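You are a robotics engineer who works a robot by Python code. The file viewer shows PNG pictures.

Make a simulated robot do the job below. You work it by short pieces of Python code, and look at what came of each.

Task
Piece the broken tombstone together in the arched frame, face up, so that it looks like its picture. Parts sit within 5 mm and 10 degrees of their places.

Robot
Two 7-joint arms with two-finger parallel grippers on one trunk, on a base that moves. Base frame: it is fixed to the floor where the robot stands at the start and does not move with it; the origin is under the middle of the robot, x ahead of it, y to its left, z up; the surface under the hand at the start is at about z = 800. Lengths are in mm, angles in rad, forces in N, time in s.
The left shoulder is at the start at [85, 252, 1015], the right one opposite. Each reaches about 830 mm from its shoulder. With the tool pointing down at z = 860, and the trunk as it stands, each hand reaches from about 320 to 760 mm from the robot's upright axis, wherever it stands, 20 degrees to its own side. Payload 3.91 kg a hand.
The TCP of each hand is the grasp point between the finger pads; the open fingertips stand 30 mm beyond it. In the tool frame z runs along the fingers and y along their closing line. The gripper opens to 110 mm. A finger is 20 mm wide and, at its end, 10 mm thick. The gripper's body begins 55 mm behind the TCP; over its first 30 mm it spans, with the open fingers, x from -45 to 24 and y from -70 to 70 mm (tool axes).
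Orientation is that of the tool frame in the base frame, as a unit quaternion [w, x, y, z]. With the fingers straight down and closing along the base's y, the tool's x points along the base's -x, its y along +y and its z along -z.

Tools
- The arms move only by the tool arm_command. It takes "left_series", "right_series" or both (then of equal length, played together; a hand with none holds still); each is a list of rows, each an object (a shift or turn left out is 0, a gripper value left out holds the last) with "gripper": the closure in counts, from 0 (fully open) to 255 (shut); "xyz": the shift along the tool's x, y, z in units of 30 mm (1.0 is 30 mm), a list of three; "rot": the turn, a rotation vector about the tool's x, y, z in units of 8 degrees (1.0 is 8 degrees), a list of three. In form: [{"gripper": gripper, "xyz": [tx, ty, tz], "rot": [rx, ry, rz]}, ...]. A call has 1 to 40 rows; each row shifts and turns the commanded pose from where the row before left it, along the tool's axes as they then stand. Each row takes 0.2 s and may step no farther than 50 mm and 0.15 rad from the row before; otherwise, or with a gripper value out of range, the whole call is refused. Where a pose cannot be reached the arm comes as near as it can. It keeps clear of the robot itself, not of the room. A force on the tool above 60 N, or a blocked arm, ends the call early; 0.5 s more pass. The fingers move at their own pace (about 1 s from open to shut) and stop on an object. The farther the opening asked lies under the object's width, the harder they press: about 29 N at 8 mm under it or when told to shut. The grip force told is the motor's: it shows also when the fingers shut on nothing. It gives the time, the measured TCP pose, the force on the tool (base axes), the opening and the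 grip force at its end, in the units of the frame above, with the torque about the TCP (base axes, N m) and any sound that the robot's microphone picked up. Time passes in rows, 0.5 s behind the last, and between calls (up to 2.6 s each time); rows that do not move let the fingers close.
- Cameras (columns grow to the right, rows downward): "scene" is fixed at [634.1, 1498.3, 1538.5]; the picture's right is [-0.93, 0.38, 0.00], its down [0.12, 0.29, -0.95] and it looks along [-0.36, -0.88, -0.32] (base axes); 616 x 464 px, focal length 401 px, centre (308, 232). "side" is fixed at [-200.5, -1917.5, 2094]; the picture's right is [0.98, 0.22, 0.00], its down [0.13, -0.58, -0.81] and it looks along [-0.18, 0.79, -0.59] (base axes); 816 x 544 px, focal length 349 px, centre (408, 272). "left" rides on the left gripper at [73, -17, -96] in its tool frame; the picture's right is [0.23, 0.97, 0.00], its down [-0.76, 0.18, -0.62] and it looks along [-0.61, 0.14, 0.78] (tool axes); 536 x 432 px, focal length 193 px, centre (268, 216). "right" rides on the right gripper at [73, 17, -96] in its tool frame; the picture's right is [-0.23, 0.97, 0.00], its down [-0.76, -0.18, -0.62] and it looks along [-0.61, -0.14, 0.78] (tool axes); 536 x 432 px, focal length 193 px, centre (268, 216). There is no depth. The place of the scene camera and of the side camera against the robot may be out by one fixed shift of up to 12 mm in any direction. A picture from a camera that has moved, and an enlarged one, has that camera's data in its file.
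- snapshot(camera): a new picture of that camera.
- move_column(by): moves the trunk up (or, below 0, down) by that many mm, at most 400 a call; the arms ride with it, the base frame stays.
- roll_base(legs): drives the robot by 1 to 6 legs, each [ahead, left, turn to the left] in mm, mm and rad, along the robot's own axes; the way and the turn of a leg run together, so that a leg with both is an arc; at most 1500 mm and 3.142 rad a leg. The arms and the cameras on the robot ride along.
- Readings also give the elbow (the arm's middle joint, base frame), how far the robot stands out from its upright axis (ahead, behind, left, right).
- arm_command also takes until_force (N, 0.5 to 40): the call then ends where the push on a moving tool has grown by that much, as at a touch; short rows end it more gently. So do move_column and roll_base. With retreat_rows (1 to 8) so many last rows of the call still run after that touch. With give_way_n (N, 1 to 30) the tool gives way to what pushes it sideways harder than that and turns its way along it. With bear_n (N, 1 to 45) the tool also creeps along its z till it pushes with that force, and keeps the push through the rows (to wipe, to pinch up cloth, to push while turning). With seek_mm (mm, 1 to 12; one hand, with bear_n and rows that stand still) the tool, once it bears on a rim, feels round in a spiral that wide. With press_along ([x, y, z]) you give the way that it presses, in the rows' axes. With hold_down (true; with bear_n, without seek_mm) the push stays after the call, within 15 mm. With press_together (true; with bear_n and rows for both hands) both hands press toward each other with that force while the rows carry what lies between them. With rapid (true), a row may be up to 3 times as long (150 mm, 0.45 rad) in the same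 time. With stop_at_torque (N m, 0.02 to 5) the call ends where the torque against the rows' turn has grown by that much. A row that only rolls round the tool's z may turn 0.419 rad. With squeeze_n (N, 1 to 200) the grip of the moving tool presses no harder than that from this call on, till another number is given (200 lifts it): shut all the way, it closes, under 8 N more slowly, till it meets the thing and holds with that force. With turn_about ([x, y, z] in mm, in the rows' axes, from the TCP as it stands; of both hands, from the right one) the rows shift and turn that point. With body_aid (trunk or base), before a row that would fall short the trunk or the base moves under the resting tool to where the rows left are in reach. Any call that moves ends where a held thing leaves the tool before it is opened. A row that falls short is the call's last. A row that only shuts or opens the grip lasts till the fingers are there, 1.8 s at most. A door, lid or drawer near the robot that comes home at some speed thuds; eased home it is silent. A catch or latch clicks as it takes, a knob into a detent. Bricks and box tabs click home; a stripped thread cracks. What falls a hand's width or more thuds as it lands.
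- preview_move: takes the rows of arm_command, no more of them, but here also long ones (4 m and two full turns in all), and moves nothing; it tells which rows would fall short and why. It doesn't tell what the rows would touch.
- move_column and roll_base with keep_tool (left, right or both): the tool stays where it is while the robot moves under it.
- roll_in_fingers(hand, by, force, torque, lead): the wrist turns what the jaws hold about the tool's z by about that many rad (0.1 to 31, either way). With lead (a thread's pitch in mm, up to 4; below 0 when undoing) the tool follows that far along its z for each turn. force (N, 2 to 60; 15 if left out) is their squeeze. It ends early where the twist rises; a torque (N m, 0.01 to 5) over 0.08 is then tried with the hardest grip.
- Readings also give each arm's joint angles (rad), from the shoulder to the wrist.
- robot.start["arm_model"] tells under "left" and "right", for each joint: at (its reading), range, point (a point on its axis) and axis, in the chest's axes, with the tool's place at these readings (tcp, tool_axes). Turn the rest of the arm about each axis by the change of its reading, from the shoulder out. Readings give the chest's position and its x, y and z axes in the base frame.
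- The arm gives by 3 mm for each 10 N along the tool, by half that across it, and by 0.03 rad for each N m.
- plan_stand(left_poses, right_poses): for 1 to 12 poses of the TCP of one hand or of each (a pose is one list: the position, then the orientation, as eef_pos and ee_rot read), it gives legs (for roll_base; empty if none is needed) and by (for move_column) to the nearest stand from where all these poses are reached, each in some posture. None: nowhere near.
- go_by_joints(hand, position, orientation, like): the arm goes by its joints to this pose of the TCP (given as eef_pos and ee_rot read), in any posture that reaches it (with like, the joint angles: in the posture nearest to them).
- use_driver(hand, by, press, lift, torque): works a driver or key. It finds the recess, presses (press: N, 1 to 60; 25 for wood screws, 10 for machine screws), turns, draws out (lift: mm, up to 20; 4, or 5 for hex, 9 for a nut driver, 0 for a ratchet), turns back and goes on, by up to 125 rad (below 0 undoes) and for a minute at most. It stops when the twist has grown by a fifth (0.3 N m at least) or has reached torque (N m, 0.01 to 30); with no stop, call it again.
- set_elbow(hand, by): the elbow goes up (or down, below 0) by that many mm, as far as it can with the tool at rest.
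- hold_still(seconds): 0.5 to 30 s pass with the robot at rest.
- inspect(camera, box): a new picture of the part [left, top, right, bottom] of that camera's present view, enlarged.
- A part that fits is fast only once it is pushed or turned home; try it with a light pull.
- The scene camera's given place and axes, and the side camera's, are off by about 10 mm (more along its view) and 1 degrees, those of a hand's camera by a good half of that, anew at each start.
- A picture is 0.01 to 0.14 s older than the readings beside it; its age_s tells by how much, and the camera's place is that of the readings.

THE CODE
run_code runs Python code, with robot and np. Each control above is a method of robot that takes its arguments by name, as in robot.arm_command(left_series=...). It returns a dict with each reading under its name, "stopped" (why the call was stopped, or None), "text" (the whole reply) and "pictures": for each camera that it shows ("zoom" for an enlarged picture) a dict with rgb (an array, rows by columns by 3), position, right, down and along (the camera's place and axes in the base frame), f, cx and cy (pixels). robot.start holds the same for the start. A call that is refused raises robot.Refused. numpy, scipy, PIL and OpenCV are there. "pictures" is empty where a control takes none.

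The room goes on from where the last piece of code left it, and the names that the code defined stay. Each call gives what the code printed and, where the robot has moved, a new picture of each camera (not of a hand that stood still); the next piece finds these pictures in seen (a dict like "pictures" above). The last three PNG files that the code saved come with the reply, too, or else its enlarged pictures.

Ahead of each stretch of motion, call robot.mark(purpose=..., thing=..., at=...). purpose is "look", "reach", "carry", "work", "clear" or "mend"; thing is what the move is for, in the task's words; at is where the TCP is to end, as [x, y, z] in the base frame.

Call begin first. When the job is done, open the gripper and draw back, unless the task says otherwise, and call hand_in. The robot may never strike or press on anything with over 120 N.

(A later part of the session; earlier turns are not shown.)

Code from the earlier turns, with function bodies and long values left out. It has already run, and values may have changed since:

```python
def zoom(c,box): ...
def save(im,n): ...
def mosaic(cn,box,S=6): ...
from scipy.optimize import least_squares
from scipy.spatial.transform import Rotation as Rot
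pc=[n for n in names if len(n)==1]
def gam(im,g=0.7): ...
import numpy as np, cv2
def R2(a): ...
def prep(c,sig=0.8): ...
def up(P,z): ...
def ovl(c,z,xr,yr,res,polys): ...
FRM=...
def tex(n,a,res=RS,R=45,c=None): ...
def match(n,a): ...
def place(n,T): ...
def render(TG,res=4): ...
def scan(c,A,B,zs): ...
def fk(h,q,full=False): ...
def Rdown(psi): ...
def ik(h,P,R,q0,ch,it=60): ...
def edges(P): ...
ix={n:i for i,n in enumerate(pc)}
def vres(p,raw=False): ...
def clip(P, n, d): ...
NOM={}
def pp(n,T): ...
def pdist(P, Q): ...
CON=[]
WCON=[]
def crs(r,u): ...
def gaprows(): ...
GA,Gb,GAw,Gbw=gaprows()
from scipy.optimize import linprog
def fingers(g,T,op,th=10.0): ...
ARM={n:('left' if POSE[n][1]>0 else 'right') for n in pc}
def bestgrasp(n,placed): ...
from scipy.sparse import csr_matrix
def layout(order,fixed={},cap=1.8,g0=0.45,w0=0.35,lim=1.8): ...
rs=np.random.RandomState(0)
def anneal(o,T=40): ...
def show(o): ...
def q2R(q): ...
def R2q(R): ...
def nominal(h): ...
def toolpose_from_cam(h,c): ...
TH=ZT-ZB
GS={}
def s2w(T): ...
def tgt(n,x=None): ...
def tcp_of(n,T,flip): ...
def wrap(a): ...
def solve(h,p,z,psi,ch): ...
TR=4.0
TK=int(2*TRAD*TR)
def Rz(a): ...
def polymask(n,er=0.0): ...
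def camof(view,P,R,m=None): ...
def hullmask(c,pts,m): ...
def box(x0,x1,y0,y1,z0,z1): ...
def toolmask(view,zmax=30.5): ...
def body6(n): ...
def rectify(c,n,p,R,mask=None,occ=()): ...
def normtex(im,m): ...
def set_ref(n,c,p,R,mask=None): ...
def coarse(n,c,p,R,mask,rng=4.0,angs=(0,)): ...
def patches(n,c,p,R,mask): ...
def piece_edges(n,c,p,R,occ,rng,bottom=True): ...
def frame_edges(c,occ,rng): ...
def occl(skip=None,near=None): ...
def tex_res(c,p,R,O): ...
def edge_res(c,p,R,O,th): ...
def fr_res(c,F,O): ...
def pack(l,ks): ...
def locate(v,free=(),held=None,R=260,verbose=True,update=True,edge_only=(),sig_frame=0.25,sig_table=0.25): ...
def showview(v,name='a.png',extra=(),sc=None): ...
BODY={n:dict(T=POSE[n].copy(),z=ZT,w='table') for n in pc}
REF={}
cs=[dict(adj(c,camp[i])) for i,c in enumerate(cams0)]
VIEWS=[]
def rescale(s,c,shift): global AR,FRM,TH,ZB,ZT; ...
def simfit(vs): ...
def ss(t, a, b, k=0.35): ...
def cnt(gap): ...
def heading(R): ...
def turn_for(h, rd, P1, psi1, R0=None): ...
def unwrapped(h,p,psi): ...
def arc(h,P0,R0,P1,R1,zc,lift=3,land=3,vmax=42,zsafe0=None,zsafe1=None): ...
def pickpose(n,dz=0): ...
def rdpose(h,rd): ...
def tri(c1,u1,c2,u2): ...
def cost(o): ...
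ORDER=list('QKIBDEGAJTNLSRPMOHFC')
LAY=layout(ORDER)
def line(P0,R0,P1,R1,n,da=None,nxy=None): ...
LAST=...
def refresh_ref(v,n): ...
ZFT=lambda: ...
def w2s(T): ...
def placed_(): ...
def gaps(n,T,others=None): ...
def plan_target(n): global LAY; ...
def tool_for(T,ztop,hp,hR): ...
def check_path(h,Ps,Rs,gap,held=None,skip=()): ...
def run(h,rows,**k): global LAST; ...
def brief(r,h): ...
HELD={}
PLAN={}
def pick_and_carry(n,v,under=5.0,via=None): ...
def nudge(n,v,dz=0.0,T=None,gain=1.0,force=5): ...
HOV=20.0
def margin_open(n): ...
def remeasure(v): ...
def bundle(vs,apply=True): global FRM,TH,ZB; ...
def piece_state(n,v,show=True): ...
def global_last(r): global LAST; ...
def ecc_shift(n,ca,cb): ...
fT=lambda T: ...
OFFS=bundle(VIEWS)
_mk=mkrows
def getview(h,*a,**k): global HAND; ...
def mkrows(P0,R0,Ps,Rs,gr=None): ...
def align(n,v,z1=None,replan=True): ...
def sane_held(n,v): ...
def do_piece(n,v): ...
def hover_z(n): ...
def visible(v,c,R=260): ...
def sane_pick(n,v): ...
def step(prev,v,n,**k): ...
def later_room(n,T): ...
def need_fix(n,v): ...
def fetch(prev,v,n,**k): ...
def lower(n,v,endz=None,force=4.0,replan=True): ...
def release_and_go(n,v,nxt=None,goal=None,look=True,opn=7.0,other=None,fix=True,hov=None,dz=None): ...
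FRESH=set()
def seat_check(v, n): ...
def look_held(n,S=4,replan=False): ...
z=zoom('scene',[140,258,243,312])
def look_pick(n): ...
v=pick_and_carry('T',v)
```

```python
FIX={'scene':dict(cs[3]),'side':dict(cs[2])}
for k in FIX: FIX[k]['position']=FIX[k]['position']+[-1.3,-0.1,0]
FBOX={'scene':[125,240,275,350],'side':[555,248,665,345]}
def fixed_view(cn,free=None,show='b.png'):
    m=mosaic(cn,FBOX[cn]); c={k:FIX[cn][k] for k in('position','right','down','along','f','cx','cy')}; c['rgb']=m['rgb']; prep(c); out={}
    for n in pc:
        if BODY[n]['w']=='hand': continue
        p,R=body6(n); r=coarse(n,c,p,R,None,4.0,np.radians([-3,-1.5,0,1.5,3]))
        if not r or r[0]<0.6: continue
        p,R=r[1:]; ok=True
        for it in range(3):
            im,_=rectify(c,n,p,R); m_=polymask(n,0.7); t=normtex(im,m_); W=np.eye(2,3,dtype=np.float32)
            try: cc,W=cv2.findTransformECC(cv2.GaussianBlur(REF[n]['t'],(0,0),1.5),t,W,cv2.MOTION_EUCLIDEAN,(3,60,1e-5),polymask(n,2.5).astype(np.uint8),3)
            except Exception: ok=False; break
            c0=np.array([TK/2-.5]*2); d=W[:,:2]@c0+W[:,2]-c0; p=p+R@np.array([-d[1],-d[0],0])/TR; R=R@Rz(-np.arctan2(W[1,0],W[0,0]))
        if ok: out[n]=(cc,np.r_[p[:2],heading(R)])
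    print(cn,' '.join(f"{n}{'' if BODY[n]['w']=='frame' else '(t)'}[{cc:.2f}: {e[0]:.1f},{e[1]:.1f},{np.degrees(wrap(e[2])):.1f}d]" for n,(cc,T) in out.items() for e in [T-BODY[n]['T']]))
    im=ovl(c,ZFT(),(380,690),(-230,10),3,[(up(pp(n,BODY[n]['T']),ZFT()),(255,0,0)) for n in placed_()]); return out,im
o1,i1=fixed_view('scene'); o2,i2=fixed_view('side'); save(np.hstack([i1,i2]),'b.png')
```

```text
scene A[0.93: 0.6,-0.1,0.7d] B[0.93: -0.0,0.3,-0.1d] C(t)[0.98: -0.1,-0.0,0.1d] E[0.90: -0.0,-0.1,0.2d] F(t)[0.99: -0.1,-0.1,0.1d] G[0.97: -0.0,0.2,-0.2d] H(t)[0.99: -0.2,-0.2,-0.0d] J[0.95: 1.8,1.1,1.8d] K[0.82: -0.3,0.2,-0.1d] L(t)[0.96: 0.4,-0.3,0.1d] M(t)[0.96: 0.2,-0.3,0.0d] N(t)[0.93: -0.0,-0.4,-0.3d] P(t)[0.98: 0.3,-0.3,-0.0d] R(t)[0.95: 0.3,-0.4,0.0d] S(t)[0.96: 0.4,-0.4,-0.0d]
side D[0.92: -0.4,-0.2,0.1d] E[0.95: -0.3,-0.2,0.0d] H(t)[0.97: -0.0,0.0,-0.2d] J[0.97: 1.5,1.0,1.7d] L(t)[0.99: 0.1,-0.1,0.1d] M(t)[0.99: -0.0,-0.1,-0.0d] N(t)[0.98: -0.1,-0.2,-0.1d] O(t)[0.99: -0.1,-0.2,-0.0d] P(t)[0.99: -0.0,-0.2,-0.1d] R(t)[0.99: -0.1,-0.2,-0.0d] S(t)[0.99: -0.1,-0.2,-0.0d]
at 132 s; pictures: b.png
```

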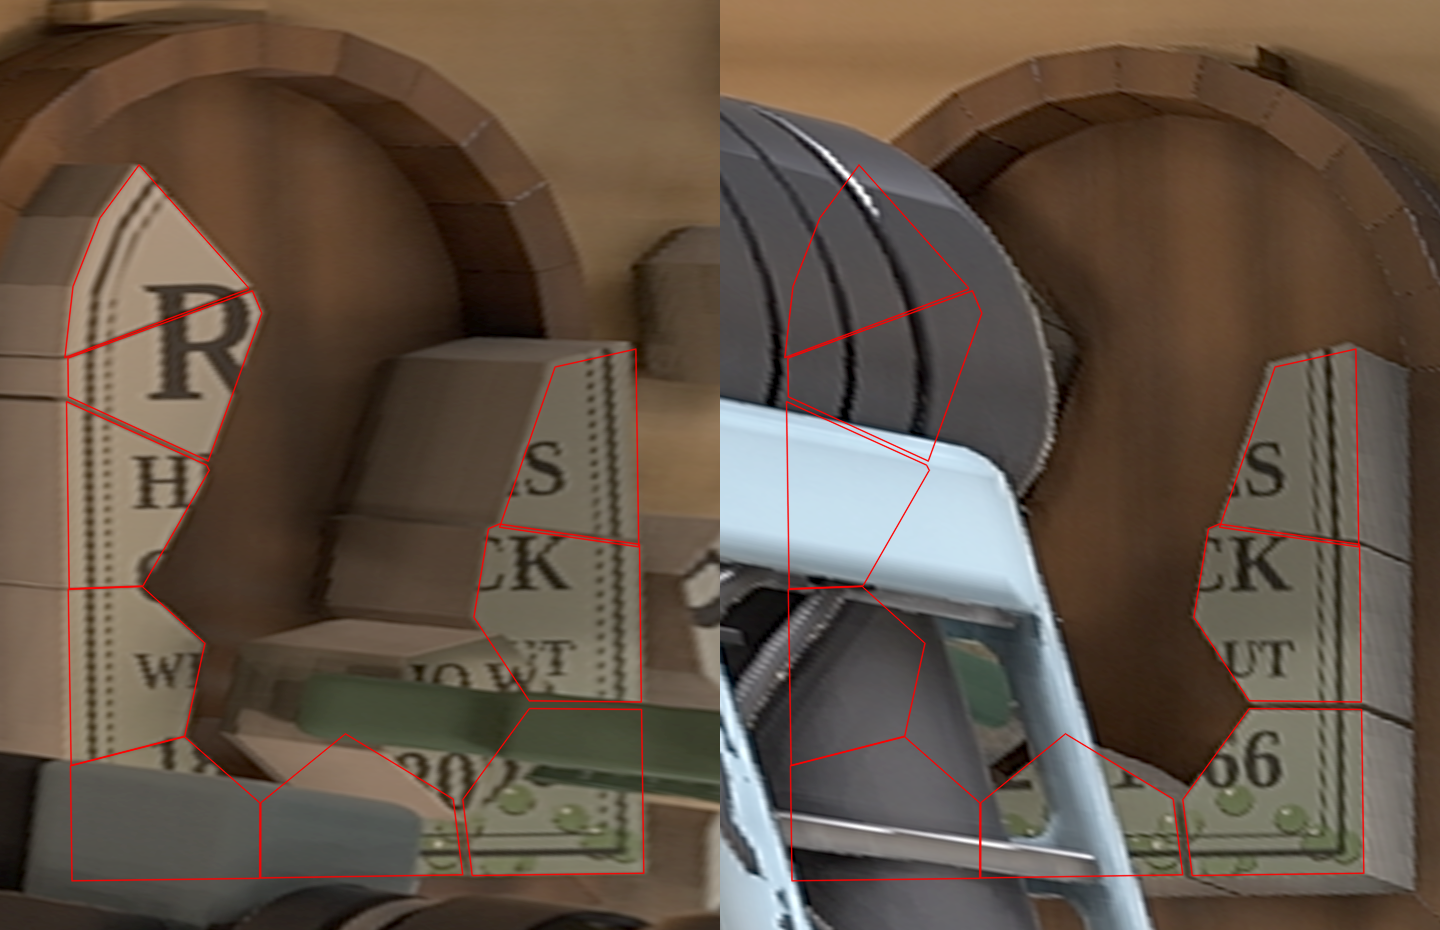

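```python
BODY['J']['T']=BODY['J']['T']+[1.6,1.25,np.radians(1.75)]; BODY['A']['T']=BODY['A']['T']+[0.45,0.1,np.radians(0.7)]
for n in placed_(): print(n,(w2s(BODY[n]['T'])-np.r_[NOM[n],0])[:2].round(2),np.degrees(w2s(BODY[n]['T'])[2]).round(1),end='; ')
print()
PLAN['T']=plan_target('T'); print({m:round(float(LAY[100+ix[m]]),2) for m in pc if BODY[m]['w']!='frame'})
v=align('T',v,replan=False)
e=v['piece'][0]-PLAN['T'][0]; assert min(gaps('T',v['piece'][0]).values())>0.8
v=lower('T',v,replan=False)
```

```text
A [-0.81  1.21] 0.9; B [-1.62  0.61] -0.0; D [-0.78 -1.05] -0.0; E [ 1.1  -1.13] -0.2; G [-0.94 -0.06] -0.3; I [-0.48  1.46] 0.1; J [1.11 0.3 ] 1.7; K [-1.13  0.87] 0.1; Q [-0.59  1.08] -0.1; 
target T off its place [-0.54  1.03] 0.05 entry offset [ 3.  -1.8] room 1.46 least later room 0.43 g0 0.35
{'C': 1.39, 'F': 0.43, 'H': 1.27, 'L': 1.66, 'M': 1.8, 'N': 1.66, 'O': 0.43, 'P': 1.31, 'R': 1.8, 'S': 1.8, 'T': 1.52}
t 132.3 stopped None right [453.7, -83.1, 884.7] F [0.2, 0.4, -0.4] gap 51.4 grip 13.9 q [2.5, 0.2, -1.7, 1.8, -1.3, 1.4, 1.8]
held coarse 0.7 [-0.2  0.1  0. ]
held T n 19 rms 0.047 shift [ 0.   -0.   -0.01] turn [-0.02  0.01 -0.  ]
tool [455.83 -82.57 884.19] vs reading [ 1.72 -0.89  0.38] mrad [-2.2 -1.6  0.4] lean [-2.7 -1.6]
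 fit Bt:23/0.01 Dt:39/0.02 Et:33/0.01 Ft:17/0.03 Fe:5/0.09 Gt:15/0.01 It:7/0.01 Kt:8/0.01 Ot:11/0.01 Oe:7/0.05 Qt:15/0.01 fr:13/0.04
 moved O(0.19,-0.37,0.02d)
piece: bottom over floor 21.97 lean [2.4 2.3] off target [ 2.78 -2.53] 0.25 depth in grip 7.28 gaps {'I': 0.81, 'K': 2.22, 'Q': 4.41}
asked [ 1.11 -1.1  -5.3 ] error [-0.17 -0.7  -0.72] [-1.9  2.5  4.3]
fingers over ['I', 'K'] end height 9.01 fingers over the rim 13.91
heights [21.5 19.9 15.9 11.9 10.2  9. ] slide [0.   0.   0.15 0.69 0.8  0.8 ]
t 133.8 stopped None right [451.8, -79.4, 872.5] F [1.0, -1.8, 0.5] gap 51.4 grip 13.7 q [2.5, 0.2, -1.7, 1.8, -1.3, 1.4, 1.8]
held coarse 0.72 [-0.2  0.1  0. ]
held T n 17 rms 0.051 shift [-0.03  0.01  0.04] turn [ 0.02 -0.03 -0.  ]
tool [453.46 -79.95 871.54] vs reading [ 0.36 -0.87  0.41] mrad [-0.2 -1.4  0.5] lean [-0.8 -0.7]
 fit Bt:23/0.01 Dt:39/0.02 Et:32/0.01 Ft:17/0.02 Fe:5/0.09 Gt:14/0.01 It:11/0.02 Kt:5/0.01 Ot:4/0.00 Oe:6/0.04 Qt:21/0.01 fr:13/0.04
 moved O(0.23,-0.44,-0.03d)
piece: bottom over floor 9.29 lean [0.8 0.9] off target [0.43 0.1 ] -0.25 depth in grip 7.24 gaps {'I': 0.65, 'K': 0.13, 'Q': 0.95}
asked [ -2.23   2.13 -12.97] error [-0.14  0.5   0.32]
at 134 s; pictures: scene, right, side, a.png
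```

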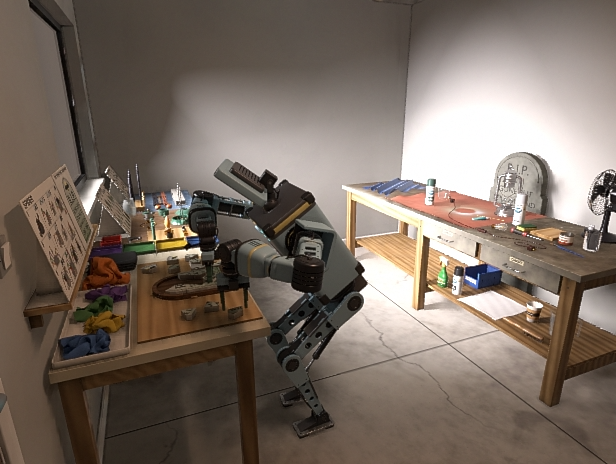

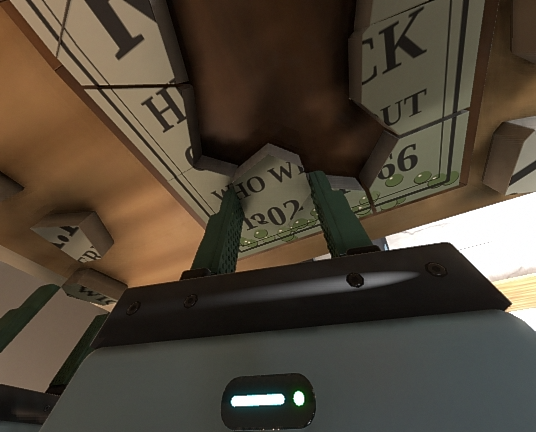

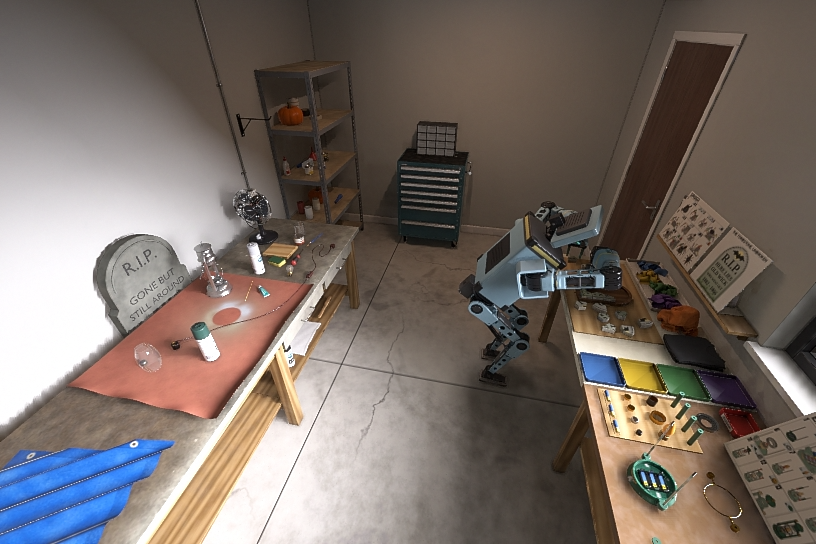

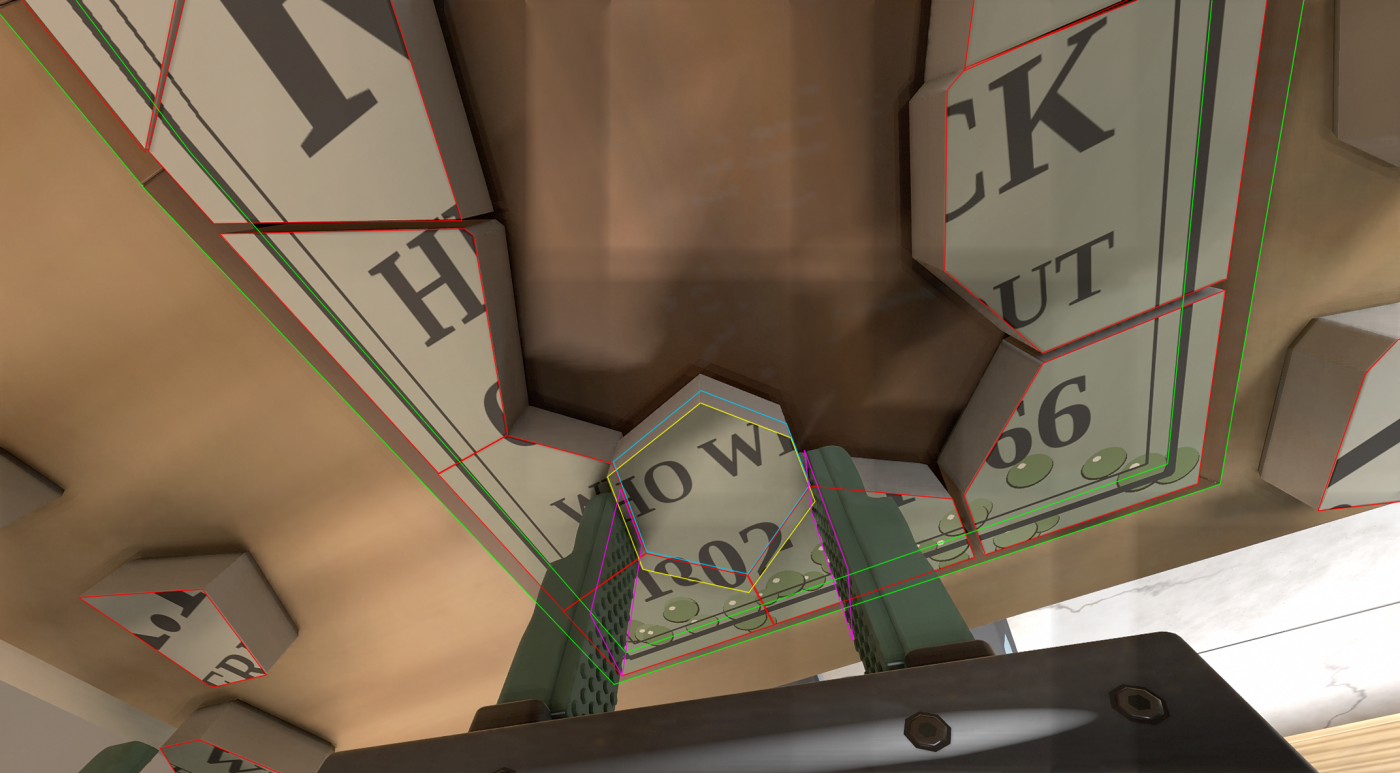

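```python
def open_only(n,v,opn=7.0):
    h=ARM[n]; robot.mark(purpose='clear',thing='tombstone piece in the frame',at=[float(x) for x in v['P']+[0,0,25]])
    r=run(h,[dict(gripper=cnt(v['gap']+opn))]); BODY[n]=dict(T=v['piece'][0].copy(),z=ZFT(),w='frame'); HELD.pop(h,None)
    v2=getview(h,LAST,S=4); locate(v2,free=[n],R=230,sig_frame=0.5); VIEWS.append(v2); showview(v2)
    print('hand moved',(v2['P']-v['P']).round(2)); 
    if n in v2['OT']: print(seat_check(v2,n))
    print('gaps',{k:round(float(x),2) for k,x in gaps(n,BODY[n]['T']).items()}); return v2
v=open_only('T',v)
```

```text
t 134.3 stopped None right [451.7, -79.3, 872.5] F [0.3, 0.2, 0.2] gap 58.4 grip 0.0 q [2.5, 0.2, -1.7, 1.8, -1.3, 1.4, 1.8]
tool [453.44 -79.88 871.59] vs reading [ 0.37 -0.84  0.39] mrad [-0.2 -1.4  0.6] lean [-0.2 -0.4]
 fit Bt:24/0.01 Dt:39/0.02 Et:33/0.01 Ft:17/0.02 Fe:5/0.08 Gt:14/0.01 It:10/0.02 Kt:4/0.02 Ot:4/0.00 Oe:6/0.03 Qt:27/0.01 Tt:20/0.02 fr:13/0.04
 moved O(0.24,-0.43,-0.01d) T(-0.19,-0.20,-0.12d)
hand moved [-0.02  0.07  0.05]
T: dz 0.18 tilt 0.1 marks 20
gaps {'I': 0.59, 'K': 0.34, 'Q': 0.91}
at 134 s; pictures: scene, right, side, a.png
```

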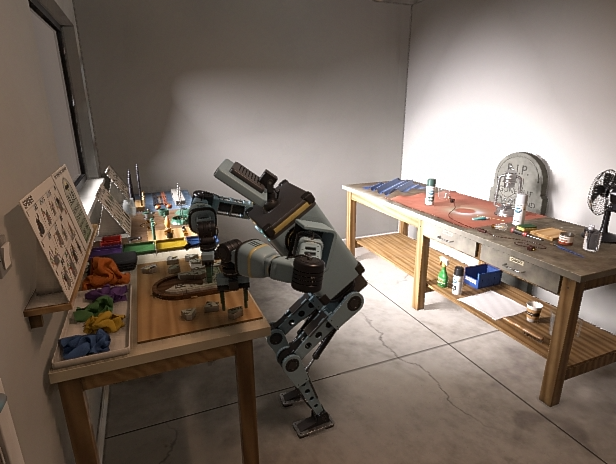

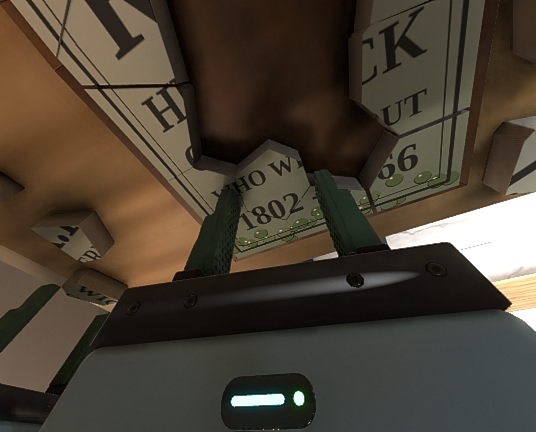

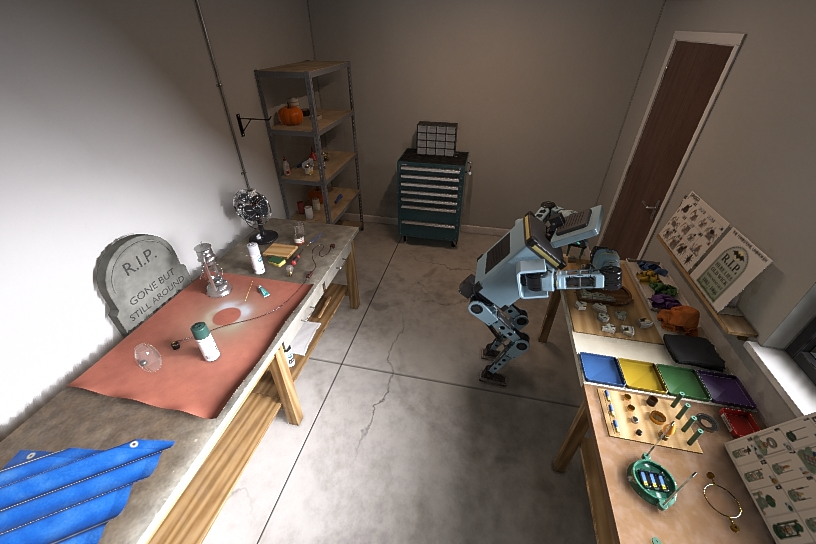

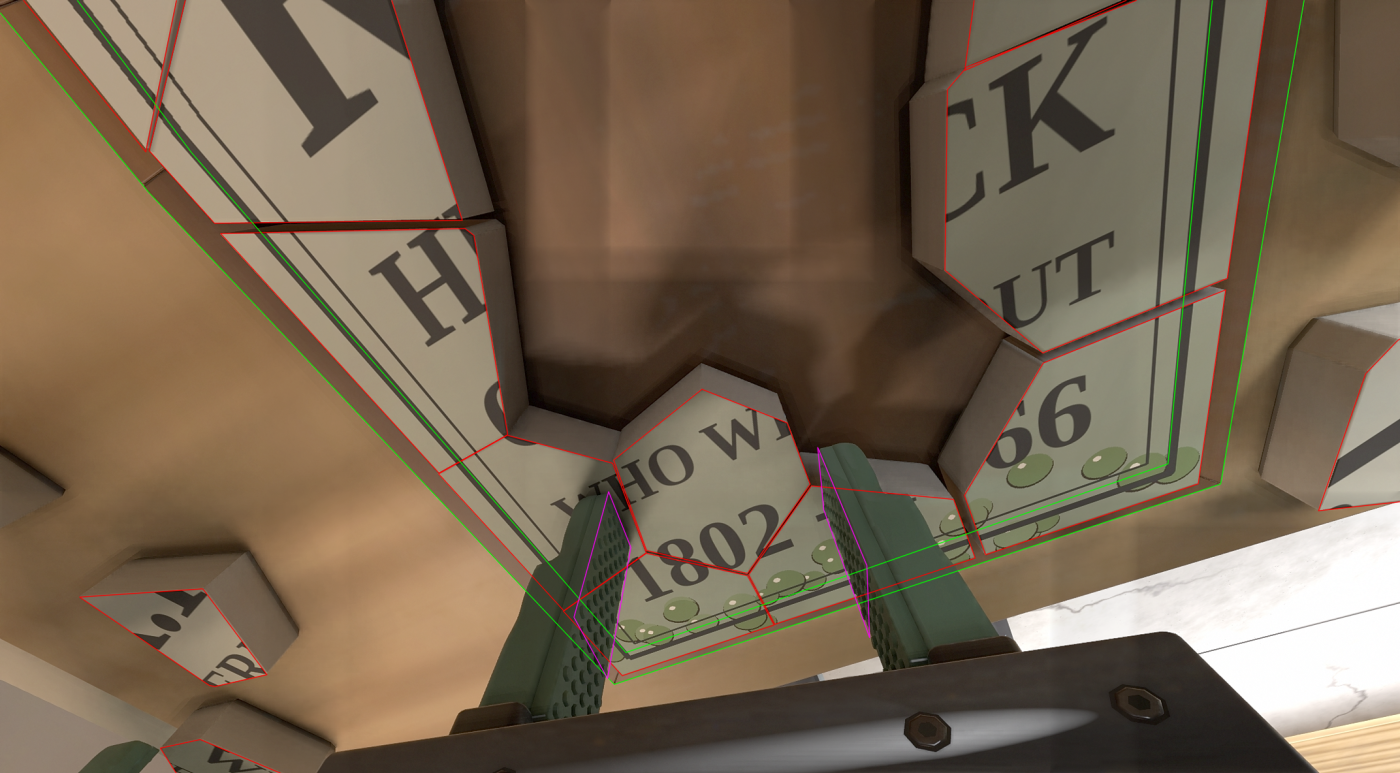

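```python
def cur_off(m): return w2s(BODY[m]['T'])-np.r_[NOM[m],0]
def layout2(order,fixed,now={},pusher={},cap=1.8,g0=0.4,w0=0.35,lim=2.0):
    """fixed: where placed pieces will lie; now: where some lie until their pusher has come"""
    rk={n:i for i,n in enumerate(order)}; NV=181; A=[];b=[]
    for k,(n,m,rn,rm,u,g) in enumerate(CON):
        if n in fixed and m in fixed: continue
        r=np.zeros(NV); r[:60]=-GA[k]; A.append(r); b.append(g-g0)
        r=r.copy(); l,sg=(m,1) if rk[m]>rk[n] else (n,-1); o=n if l==m else m; r[60+2*ix[l]:62+2*ix[l]]=-sg*u; r[100+ix[l]]=1; gg=g
        if o in now and rk[l]<=rk[pusher[o]]: gg+=GA[k,3*ix[o]:3*ix[o]+3]@(now[o]-fixed[o])
        A.append(r); b.append(gg)
    for k,(n,r_,u,g) in enumerate(WCON):
        if n in fixed: continue
        r=np.zeros(NV); r[:60]=-GAw[k]; A.append(r); b.append(g-w0)
        r=r.copy(); r[60+2*ix[n]:62+2*ix[n]]=u; r[100+ix[n]]=1; A.append(r); b.append(g)
    for n in pc:
        if n in fixed: continue
        r=np.zeros(NV); r[120]=1; r[100+ix[n]]=-1; A.append(r); b.append(0)
    for i in range(60):
        for sg in(1,-1):
            r=np.zeros(NV); r[i]=sg*(30 if i%3==2 else 1); r[121+i]=-1; A.append(r); b.append(0)
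    c=np.zeros(NV); c[120]=-1; c[100:120]=-0.1; c[121:]=0.004; bd=[]
    for n in pc: bd+=[(v,v) for v in fixed[n]] if n in fixed else [(-lim,lim),(-lim,lim),(-.015,.015)]
    bd+=[(-3,3)]*40+[(-1,cap)]*20+[(-1,cap)]+[(0,None)]*60
    lp=linprog(c,A_ub=csr_matrix(np.array(A)),b_ub=b,bounds=bd); return lp.x if lp.status==0 else None
done=[n for n in ORDER if BODY[n]['w']=='frame']; fx={m:cur_off(m) for m in done}
rest={'G':np.array([-0.95,1.0,0]),'J':np.array([-0.6,-1.0,0]),'E':np.array([-0.4,-1.1,0])}
def ev(rem,push=('G','J','E'),verbose=False):
    f2=dict(fx); f2.update({k:rest[k] for k in push}); o=done+list(rem)
    x=layout2(o,f2,{k:fx[k] for k in push},{'G':'F','J':'S','E':'N'})
    if x is None: return 99
    c=np.array([x[100+ix[m]] for m in rem]); sw=sum(ARM[a]!=ARM[b] for a,b in zip('T'+''.join(rem),rem))
    pl=frozenset(done); dr=0
    for n in rem: dr+=bool(GS[n]['block']&pl); pl|={n}
    if verbose: print(''.join(rem),push,dict(zip(rem,c.round(2).tolist())),'switches',sw,'drops',dr)
    return -6*c.min()-0.7*c.sum()+0.25*sw+0.5*dr
for push in((),('G',),('J','E'),('G','J','E')): ev('NLSRPMOHFC',push,True)
for seed in range(4):
    cur=list('NLSRPMOHFC'); cc=ev(cur); best=(cc,cur)
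    for it in range(900):
        nw=list(cur); a=nw.pop(rs.randint(10)); nw.insert(rs.randint(10),a); c=ev(nw)
        if c<cc or rs.rand()<np.exp((cc-c)/(0.4*(1-it/900)**2+0.01)): cur,cc=nw,c
        if cc<best[0]: best=(cc,cur)
    print(round(best[0],2),end=' '); ev(best[1],verbose=True)
```

```text
NLSRPMOHFC ('G',) {'N': 1.7, 'L': 1.66, 'S': 1.8, 'R': 1.8, 'P': 1.26, 'M': 1.8, 'O': 0.4, 'H': 1.17, 'F': 0.33, 'C': 1.19} switches 1 drops 8
NLSRPMOHFC ('J', 'E') {'N': 1.21, 'L': 1.8, 'S': 1.14, 'R': 1.8, 'P': 1.42, 'M': 1.51, 'O': 1.14, 'H': 1.28, 'F': 1.14, 'C': 1.58} switches 1 drops 8
NLSRPMOHFC ('G', 'J', 'E') {'N': 1.21, 'L': 1.8, 'S': 1.14, 'R': 1.8, 'P': 1.42, 'M': 1.51, 'O': 1.14, 'H': 1.28, 'F': 1.14, 'C': 1.59} switches 1 drops 8
-12.81 MNRSLFCHOP ('G', 'J', 'E') {'M': 1.8, 'N': 1.53, 'R': 1.8, 'S': 1.17, 'L': 1.8, 'F': 1.17, 'C': 1.8, 'H': 1.25, 'O': 1.17, 'P': 1.18} switches 2 drops 8
-12.81 MRNSFCHLOP ('G', 'J', 'E') {'M': 1.8, 'R': 1.8, 'N': 1.53, 'S': 1.17, 'F': 1.17, 'C': 1.8, 'H': 1.25, 'L': 1.8, 'O': 1.17, 'P': 1.18} switches 2 drops 8
-12.81 MNRLSFCHOP ('G', 'J', 'E') {'M': 1.8, 'N': 1.53, 'R': 1.8, 'L': 1.8, 'S': 1.17, 'F': 1.17, 'C': 1.8, 'H': 1.25, 'O': 1.17, 'P': 1.18} switches 2 drops 8
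-12.81 MRNSLFCHOP ('G', 'J', 'E') {'M': 1.8, 'R': 1.8, 'N': 1.53, 'S': 1.17, 'L': 1.8, 'F': 1.17, 'C': 1.8, 'H': 1.25, 'O': 1.17, 'P': 1.18} switches 2 drops 8
at 134 s; pictures: none, as the robot has not moved
```

```python
def go(v,nxt=None,goal=None,look=True):
    h=v['h']; P0,R0=v['P'],v['R']; P1,R1=pickpose(nxt,HOV) if goal is None else goal
    Pb,Rb=arc(h,P0,R0,P1,R1,max(897,P1[2]),lift=2,land=2); gap2=margin_open(nxt) if nxt else 80
    kk=next(i for i,p in enumerate(Pb) if p[2]-30>ZFT()+6); c=check_path(h,Pb[kk:],Rb[kk:],max(gap2,v['gap']))
    assert c[0]>5 and max([np.linalg.norm(p[:2]-P0[:2]) for p in Pb[:kk]]+[0])<1
    robot.mark(purpose='reach' if nxt else 'clear',thing='next tombstone piece' if nxt else 'finished tombstone',at=[float(x) for x in P1])
    r=run(h,mkrows(P0,R0,Pb,Rb,[None]*(kk+1)+[cnt(gap2)]*(len(Pb)-kk-1)))
    if r['stopped']: raise RuntimeError('stopped')
    if nxt and look: return look_pick(nxt)
_pt=plan_target; FORCE={}
def plan_target(n):
    return FORCE[n] if n in FORCE else _pt(n)
def offpose(n,d): return s2w(np.r_[NOM[n]+d[:2],d[2] if len(d)>2 else 0])
FORCE['N']=(offpose('N',np.array([0,-0.9])),R2(FRM[2])@np.array([2.3,5.9]))
v=go(v,'N'); sane_pick('N',v)
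v=pick_and_carry('N',v); sane_held('N',v)
print('J',cur_off('J').round(2),'E',cur_off('E').round(2),'entry gaps',{k:round(float(x),2) for k,x in gaps('N',FORCE['N'][0]+np.r_[FORCE['N'][1],0]).items()})
```

```text
t 136.8 stopped None right [476.6, -259.1, 874.2] F [-0.3, -0.2, 0.1] gap 66.3 grip 0.0 q [2.5, 0.7, -1.8, 2.0, -1.4, 1.4, 2.1]
tool [ 477.84 -259.17  873.17] vs reading [ 0.86 -1.24 -0.16] mrad [-1.6 -1.7  0.1] lean [ 1.  -1.6]
 fit Dt:6/0.01 Et:13/0.00 Gt:7/0.01 Jt:19/0.00 Mt:11/0.04 Me:4/0.13 Nt:26/0.01 Ne:7/0.03 Ot:2/0.06 Oe:4/0.02 Rt:21/0.02 Re:4/0.10 fr:21/0.10
 moved J(0.11,-0.27,-0.01d) N(0.06,-0.16,-0.12d)
edges N {0: (0.0, -0.01), 1: (0.04, -0.2), 2: (0.01, 0.01), 4: (0.02, 0.01), 5: (-0.13, 0.01), 6: (0.05, -0.01), 7: (-0.04, 0.05)} swell 0.0 d [-0.024 -0.003 -0.   ]
to the grasp [  0.6  -0.2 -19.8] -0.24
off by [  0.6  -0.2 -19.8] room down (3.2, 'finger', 'frame', 4) room on the way (6.7, 'finger', 'frame', 1) rows 13
t 138.8 stopped None right [475.9, -257.9, 853.2] F [-1.1, 1.0, -0.3] gap 56.1 grip 14.5 q [2.5, 0.7, -1.8, 2.0, -1.4, 1.4, 2.1]
t 141.6 stopped None right [591.0, -166.2, 888.5] F [-0.1, -0.5, -1.3] gap 56.1 grip 14.5 q [2.4, 0.3, -1.7, 1.4, -1.4, 1.5, 1.0]
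held coarse 0.92 [ 0.3 -0.2  0. ]
held N n 24 rms 0.031 shift [ 0.75 -0.23 -0.75] turn [-0.02 -0.15 -0.54]
tool [ 590.89 -166.06  889.04] vs reading [0.24 0.92 0.26] mrad [-0.7 -1.3 -0.8] lean [ 2.8 -1.4]
 fit At:22/0.00 Bt:23/0.01 Et:14/0.01 Gt:18/0.01 Jt:16/0.01 Kt:3/0.00 Mt:22/0.02 Me:7/0.09 Rt:4/0.05 Re:5/0.02 fr:25/0.08
 moved A(-0.10,-0.50,0.09d) J(-0.03,-0.10,-0.04d)
 seated J: dz -0.20 tilt 0.1 marks 16
 seated A: dz -0.36 tilt 0.2 marks 22
piece: bottom over floor 28.33 lean [-0.3  2. ] off target [2.25 5.47] 0.46 depth in grip 8.75 gaps {'J': 2.31, 'w0': 5.75, 'w1': 5.27, 'w2': 4.5, 'w3': 3.51, 'w4': 2.37}
J [1.08 0.2  0.03] E [ 0.91 -1.16 -0.  ] entry gaps {'J': 2.21, 'w1': 5.97, 'w2': 5.04, 'w3': 3.86, 'w4': 2.5}
at 142 s; pictures: scene, right, side, a.png
```

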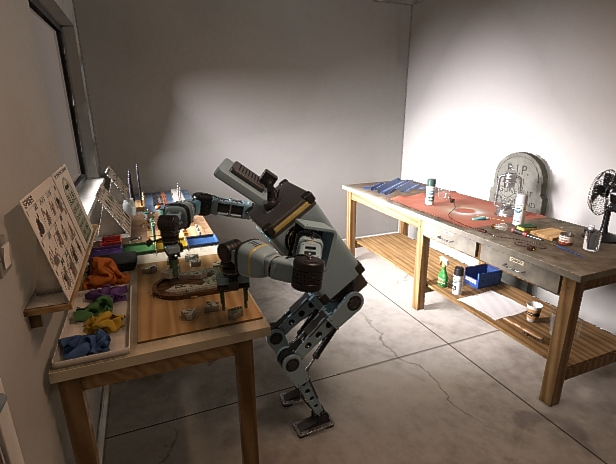

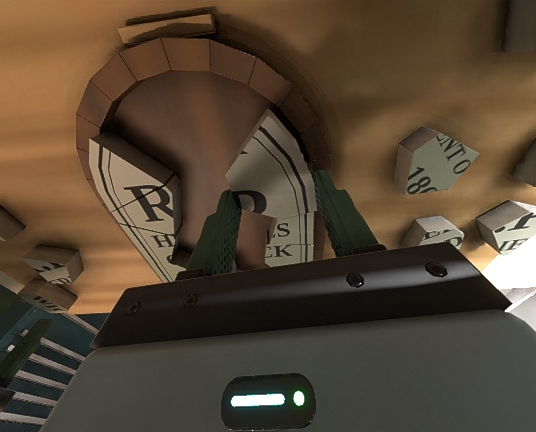

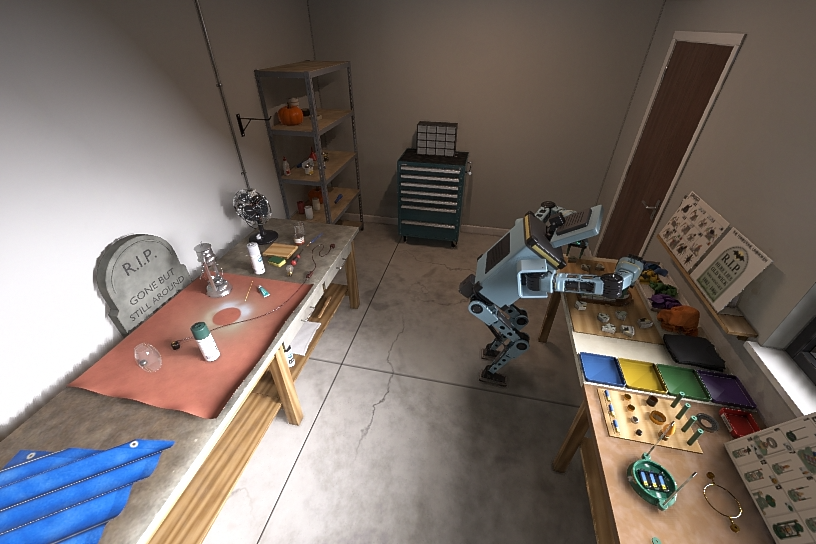

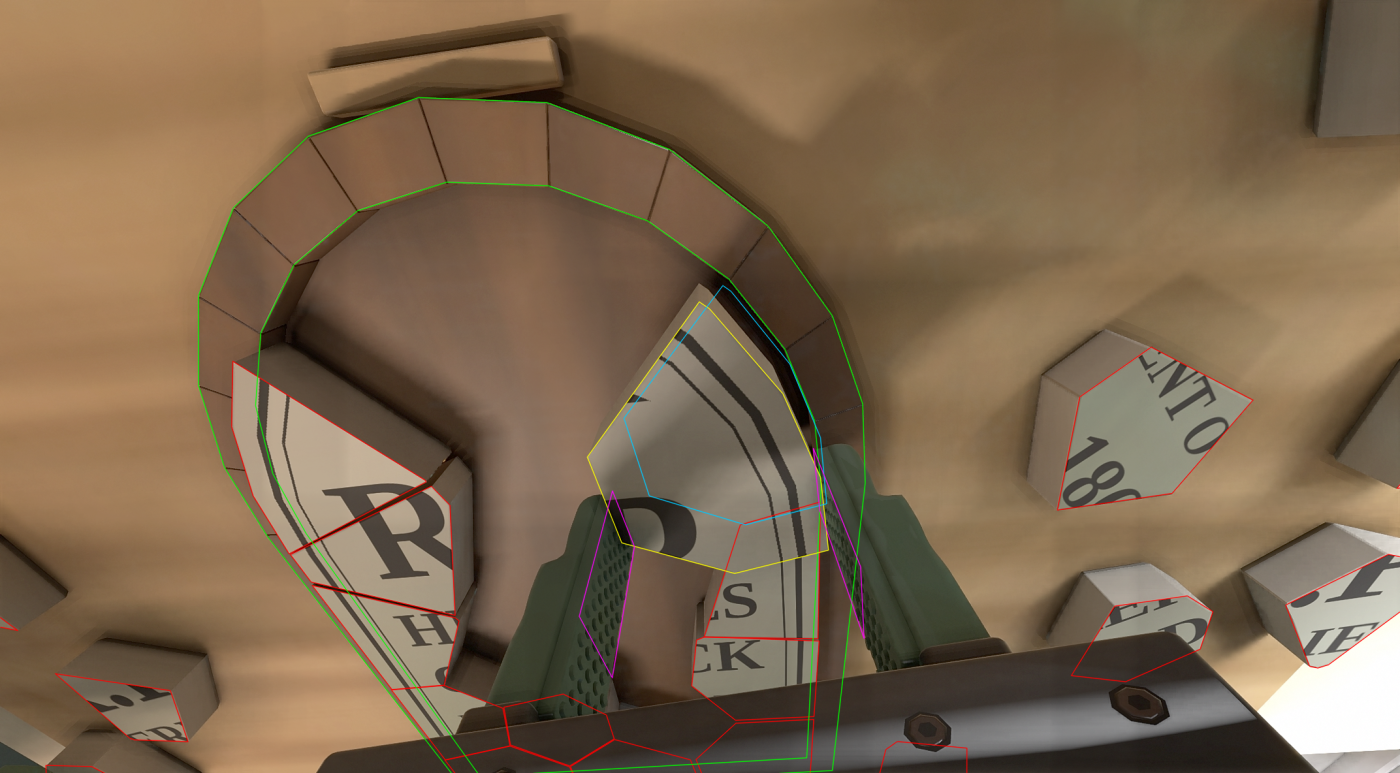

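```python
def lower_path(n,v,pts,force=6.0):
    """pts: (height of underside, dx, dy) off the nominal place, in the stone's axes"""
    h=ARM[n]; _,hp,hR=v['held']; Ps,Rs=zip(*[tool_for(offpose(n,np.array(p[1:])),ZFT()+p[0],hp,hR) for p in pts])
    c=check_path(h,list(Ps),list(Rs),v['gap']); print('finger room',c); assert c[0]>1.5
    robot.mark(purpose='carry',thing='tombstone piece to its place in the arched frame',at=[float(x) for x in Ps[-1]])
    r=run(h,mkrows(v['P'],v['R'],list(Ps),list(Rs)),until_force=force)
    h_=v['h']; v2=getview(h,LAST,S=4); locate(v2,held=HELD[h],R=230,sig_frame=1.5); VIEWS.append(v2); HELD[h]=v2['held']; piece_state(n,v2); showview(v2)
    v2['endz']=pts[-1][0]; print('error',(v2['P']-Ps[-1]).round(2)); return v2
pts=[(z,2.3,5.0) for z in(26.3,23.2,21.5,19.7,15.7,11.7,9.5,7.3)]+[(4.2,1.7,4.0),(2.3,0.8,2.5),(1.5,-0.2,1.0),(1.3,-1.0,-0.2),(1.3,-1.5,-0.7)]
v=lower_path('N',v,pts)
for n in 'JEDGA': print(n,cur_off(n)[:2].round(2),np.degrees(cur_off(n)[2]).round(2),{k:round(float(x),2) for k,x in gaps(n,BODY[n]['T']).items()})
```

```text
finger room (4.7, 'finger', 'frame', 11)
t 144.6 stopped None right [585.8, -171.7, 861.6] F [-0.1, -0.7, -0.9] gap 56.1 grip 14.3 q [2.4, 0.3, -1.7, 1.5, -1.4, 1.5, 1.0]
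held coarse 0.92 [0. 0. 0.]
held N n 22 rms 0.028 shift [ 0.07  0.   -0.14] turn [-0.06  0.05  0.02]
tool [ 587.52 -171.29  861.02] vs reading [ 1.33 -0.84  0.8 ] mrad [-0.6 -2.8  0.8] lean [6.1 7.5]
 fit At:22/0.00 Bt:23/0.01 Gt:18/0.00 Jt:18/0.00 Mt:22/0.03 Me:7/0.08 Re:1/0.04 fr:17/0.07
 moved J(-1.38,-0.50,-1.79d)
piece: bottom over floor 0.49 lean [-4.6 -5.9] off target [-0.99  0.32] -0.08 depth in grip 8.89 gaps {'J': -0.05, 'w0': 0.89, 'w1': 0.89, 'w2': 1.14, 'w3': 1.4, 'w4': 1.68}
error [ 0.37  0.   -1.  ]
J [-0.31 -0.28] -0.08 {'E': -0.7, 'w0': 1.01, 'w1': 1.04}
E [ 0.91 -1.16] -0.14 {'D': 2.31, 'J': -0.7, 'w0': 0.12}
D [-0.79 -1.06] -0.04 {'E': 2.31, 'I': 2.99, 'w0': 0.26, 'w14': 0.2}
G [-1.24 -0.  ] -0.33 {'A': 0.48, 'B': 1.44, 'w12': 1.49, 'w13': 1.3}
A [-0.95  0.81] 0.93 {'G': 0.48, 'w9': 1.91, 'w10': 0.79, 'w11': 0.75, 'w12': 0.78, 'w13': 1.1}
at 145 s; pictures: scene, right, side, a.png
```

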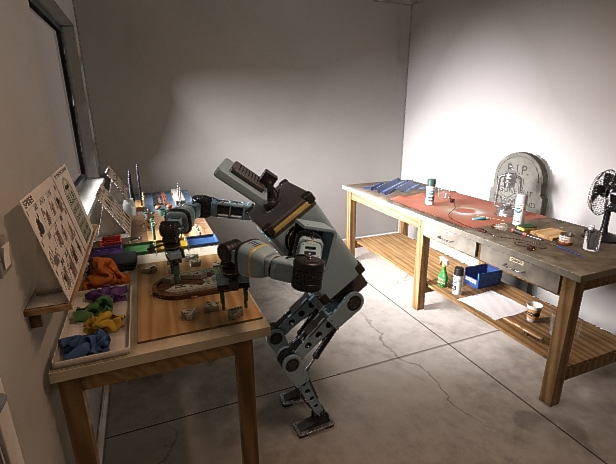

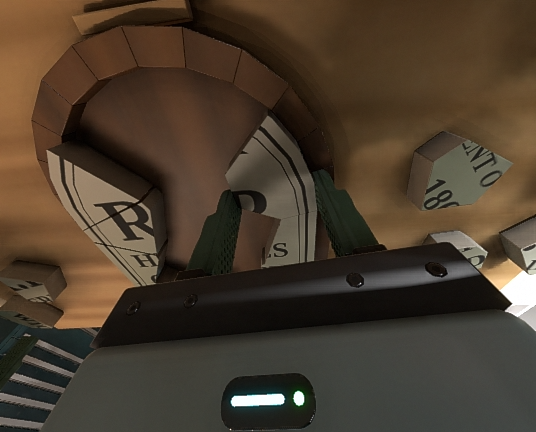

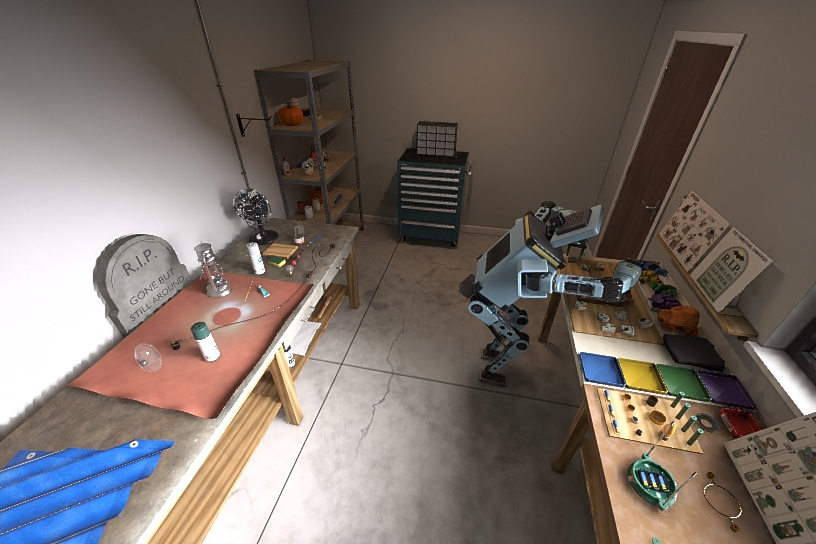

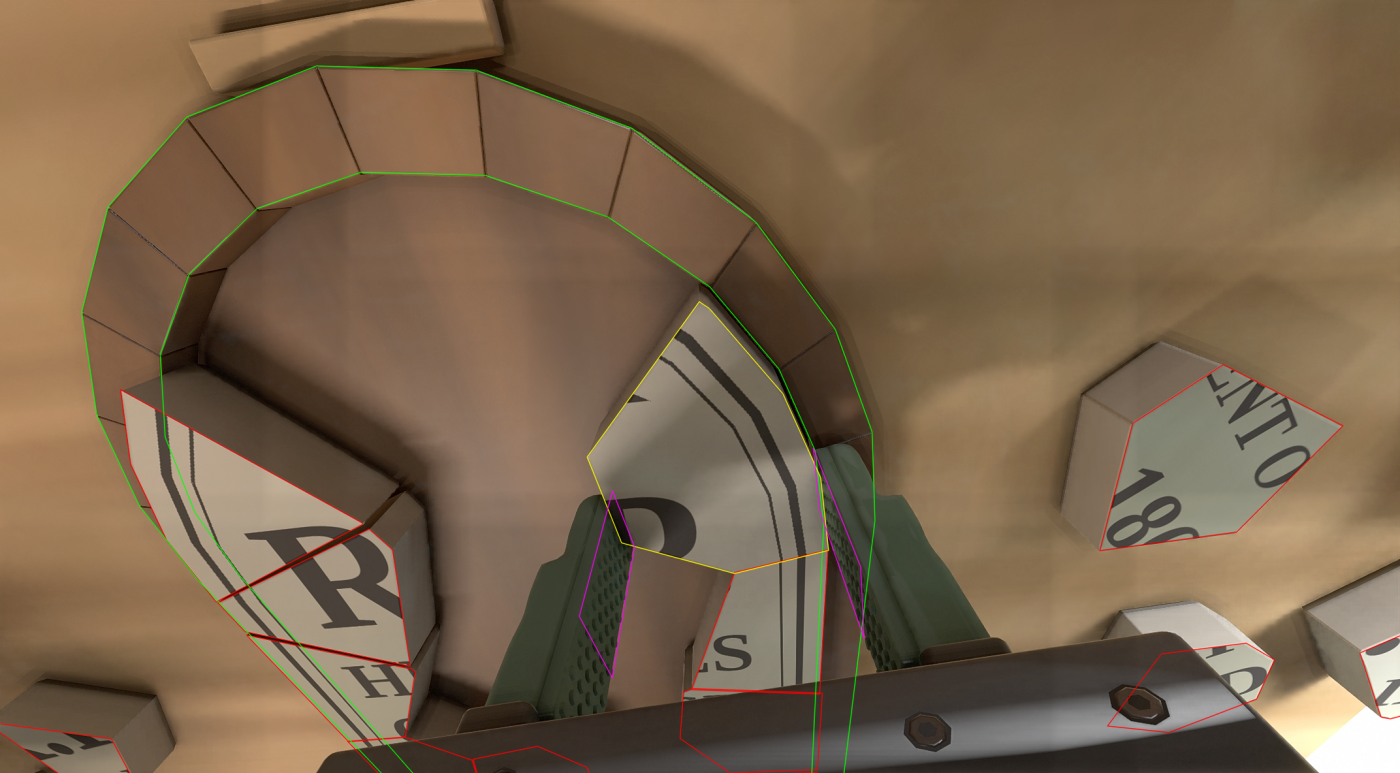

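```python
o1,i1=fixed_view('scene'); o2,i2=fixed_view('side')
BODY['E']['T']=BODY['E']['T']+[-0.8,0,0]; FRESH.add('E'); print(gaps('E',BODY['E']['T']))
done=[n for n in ORDER if BODY[n]['w']=='frame']; fx={m:cur_off(m) for m in done}
rest={'G':np.array([-1.1,0.95,0]),'J':np.array([-0.3,-0.95,0])}
def ev(rem,push=('G','J'),verbose=False,first='N'):
    f2=dict(fx); f2.update({k:rest[k] for k in push}); o=done+list(first)+list(rem)
    x=layout2(o,f2,{k:fx[k] for k in push},{'G':'F','J':'S'})
    if x is None: return 99
    c=np.array([x[100+ix[m]] for m in rem]); sw=sum(ARM[a]!=ARM[b] for a,b in zip('T'+''.join(rem),rem))
    pl=frozenset(done+list(first)); dr=0
    for n in rem: dr+=bool(GS[n]['block']&pl); pl|={n}
    if verbose: print(''.join(rem),push,dict(zip(rem,c.round(2).tolist())),'switches',sw,'drops',dr,'N',x[3*ix['N']:3*ix['N']+3].round(3))
    return -6*c.min()-0.7*c.sum()+0.25*sw+0.5*dr
for push in((),('G',),('J',),('G','J')): ev('LSRPMOHFC',push,True)
for seed in range(4):
    cur=list('LSRPMOHFC'); cc=ev(cur); best=(cc,cur)
    for it in range(800):
        nw=list(cur); a=nw.pop(rs.randint(9)); nw.insert(rs.randint(9),a); c=ev(nw)
        if c<cc or rs.rand()<np.exp((cc-c)/(0.4*(1-it/800)**2+0.01)): cur,cc=nw,c
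        if cc<best[0]: best=(cc,cur)
    print(round(best[0],2),end=' '); ev(best[1],verbose=True)
save(np.zeros((8,8,3)),'a.png')
```

```text
scene A[0.93: 0.3,0.2,-0.1d] B[0.93: 0.3,0.2,-0.1d] C(t)[0.98: -0.1,-0.0,0.1d] D[0.91: -0.1,-0.2,0.2d] E[0.94: -0.4,0.0,0.0d] F(t)[0.99: -0.1,-0.1,0.1d] G[0.97: 0.3,0.2,-0.2d] H(t)[0.99: -0.2,-0.2,0.0d] J[0.93: 0.2,-0.1,-0.0d] K[0.85: -0.3,0.4,-0.1d] L(t)[0.96: 0.4,-0.3,0.1d] R(t)[0.95: 0.3,-0.4,0.0d] S(t)[0.96: 0.3,-0.4,-0.0d] T[0.80: -0.3,0.1,0.1d]
side C(t)[0.97: 0.0,0.1,0.1d] F(t)[0.98: 0.0,0.0,-0.1d] H(t)[0.97: -0.0,0.0,-0.2d] L(t)[0.99: 0.1,-0.1,0.1d] M(t)[0.99: -0.0,-0.1,-0.0d] O(t)[0.99: -0.1,-0.2,-0.0d] P(t)[0.99: -0.0,-0.2,-0.1d] R(t)[0.99: -0.1,-0.2,-0.0d] S(t)[0.99: -0.1,-0.2,-0.0d]
{'D': np.float64(1.5144022418483019), 'J': np.float64(0.09594216566972591), 'w0': np.float64(0.12985043762861892)}
LSRPMOHFC () {'L': 1.8, 'S': 1.8, 'R': 1.8, 'P': 1.34, 'M': 1.68, 'O': 1.12, 'H': 1.14, 'F': 0.89, 'C': 1.33} switches 1 drops 8 N [ 0.647 -0.655 -0.   ]
LSRPMOHFC ('G',) {'L': 1.8, 'S': 1.8, 'R': 1.8, 'P': 1.34, 'M': 1.68, 'O': 1.12, 'H': 1.14, 'F': 0.89, 'C': 1.32} switches 1 drops 8 N [ 0.647 -0.655 -0.   ]
LSRPMOHFC ('J',) {'L': 1.8, 'S': 1.8, 'R': 1.8, 'P': 1.35, 'M': 1.68, 'O': 1.25, 'H': 1.16, 'F': 1.14, 'C': 1.53} switches 1 drops 8 N [ 0.647 -0.655 -0.   ]
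LSRPMOHFC ('G', 'J') {'L': 1.8, 'S': 1.8, 'R': 1.8, 'P': 1.35, 'M': 1.68, 'O': 1.25, 'H': 1.16, 'F': 1.14, 'C': 1.52} switches 1 drops 8 N [ 0.647 -0.655 -0.   ]
-12.4 MRHFCLPOS ('G', 'J') {'M': 1.68, 'R': 1.8, 'H': 1.18, 'F': 1.8, 'C': 1.8, 'L': 1.8, 'P': 1.47, 'O': 1.36, 'S': 1.18} switches 2 drops 8 N [ 0.455 -0.802 -0.   ]
-12.4 RLPMFHCOS ('G', 'J') {'R': 1.8, 'L': 1.8, 'P': 1.47, 'M': 1.68, 'F': 1.8, 'H': 1.18, 'C': 1.8, 'O': 1.36, 'S': 1.18} switches 2 drops 8 N [ 0.455 -0.802 -0.   ]
-12.4 RLPMHFCOS ('G', 'J') {'R': 1.8, 'L': 1.8, 'P': 1.47, 'M': 1.68, 'H': 1.18, 'F': 1.8, 'C': 1.8, 'O': 1.36, 'S': 1.18} switches 2 drops 8 N [ 0.455 -0.802 -0.   ]
-12.38 RLPMFHCSO ('G', 'J') {'R': 1.8, 'L': 1.8, 'P': 1.43, 'M': 1.68, 'F': 1.8, 'H': 1.18, 'C': 1.8, 'S': 1.18, 'O': 1.38} switches 2 drops 8 N [ 0.528 -0.747 -0.   ]
at 145 s; pictures: a.png
```

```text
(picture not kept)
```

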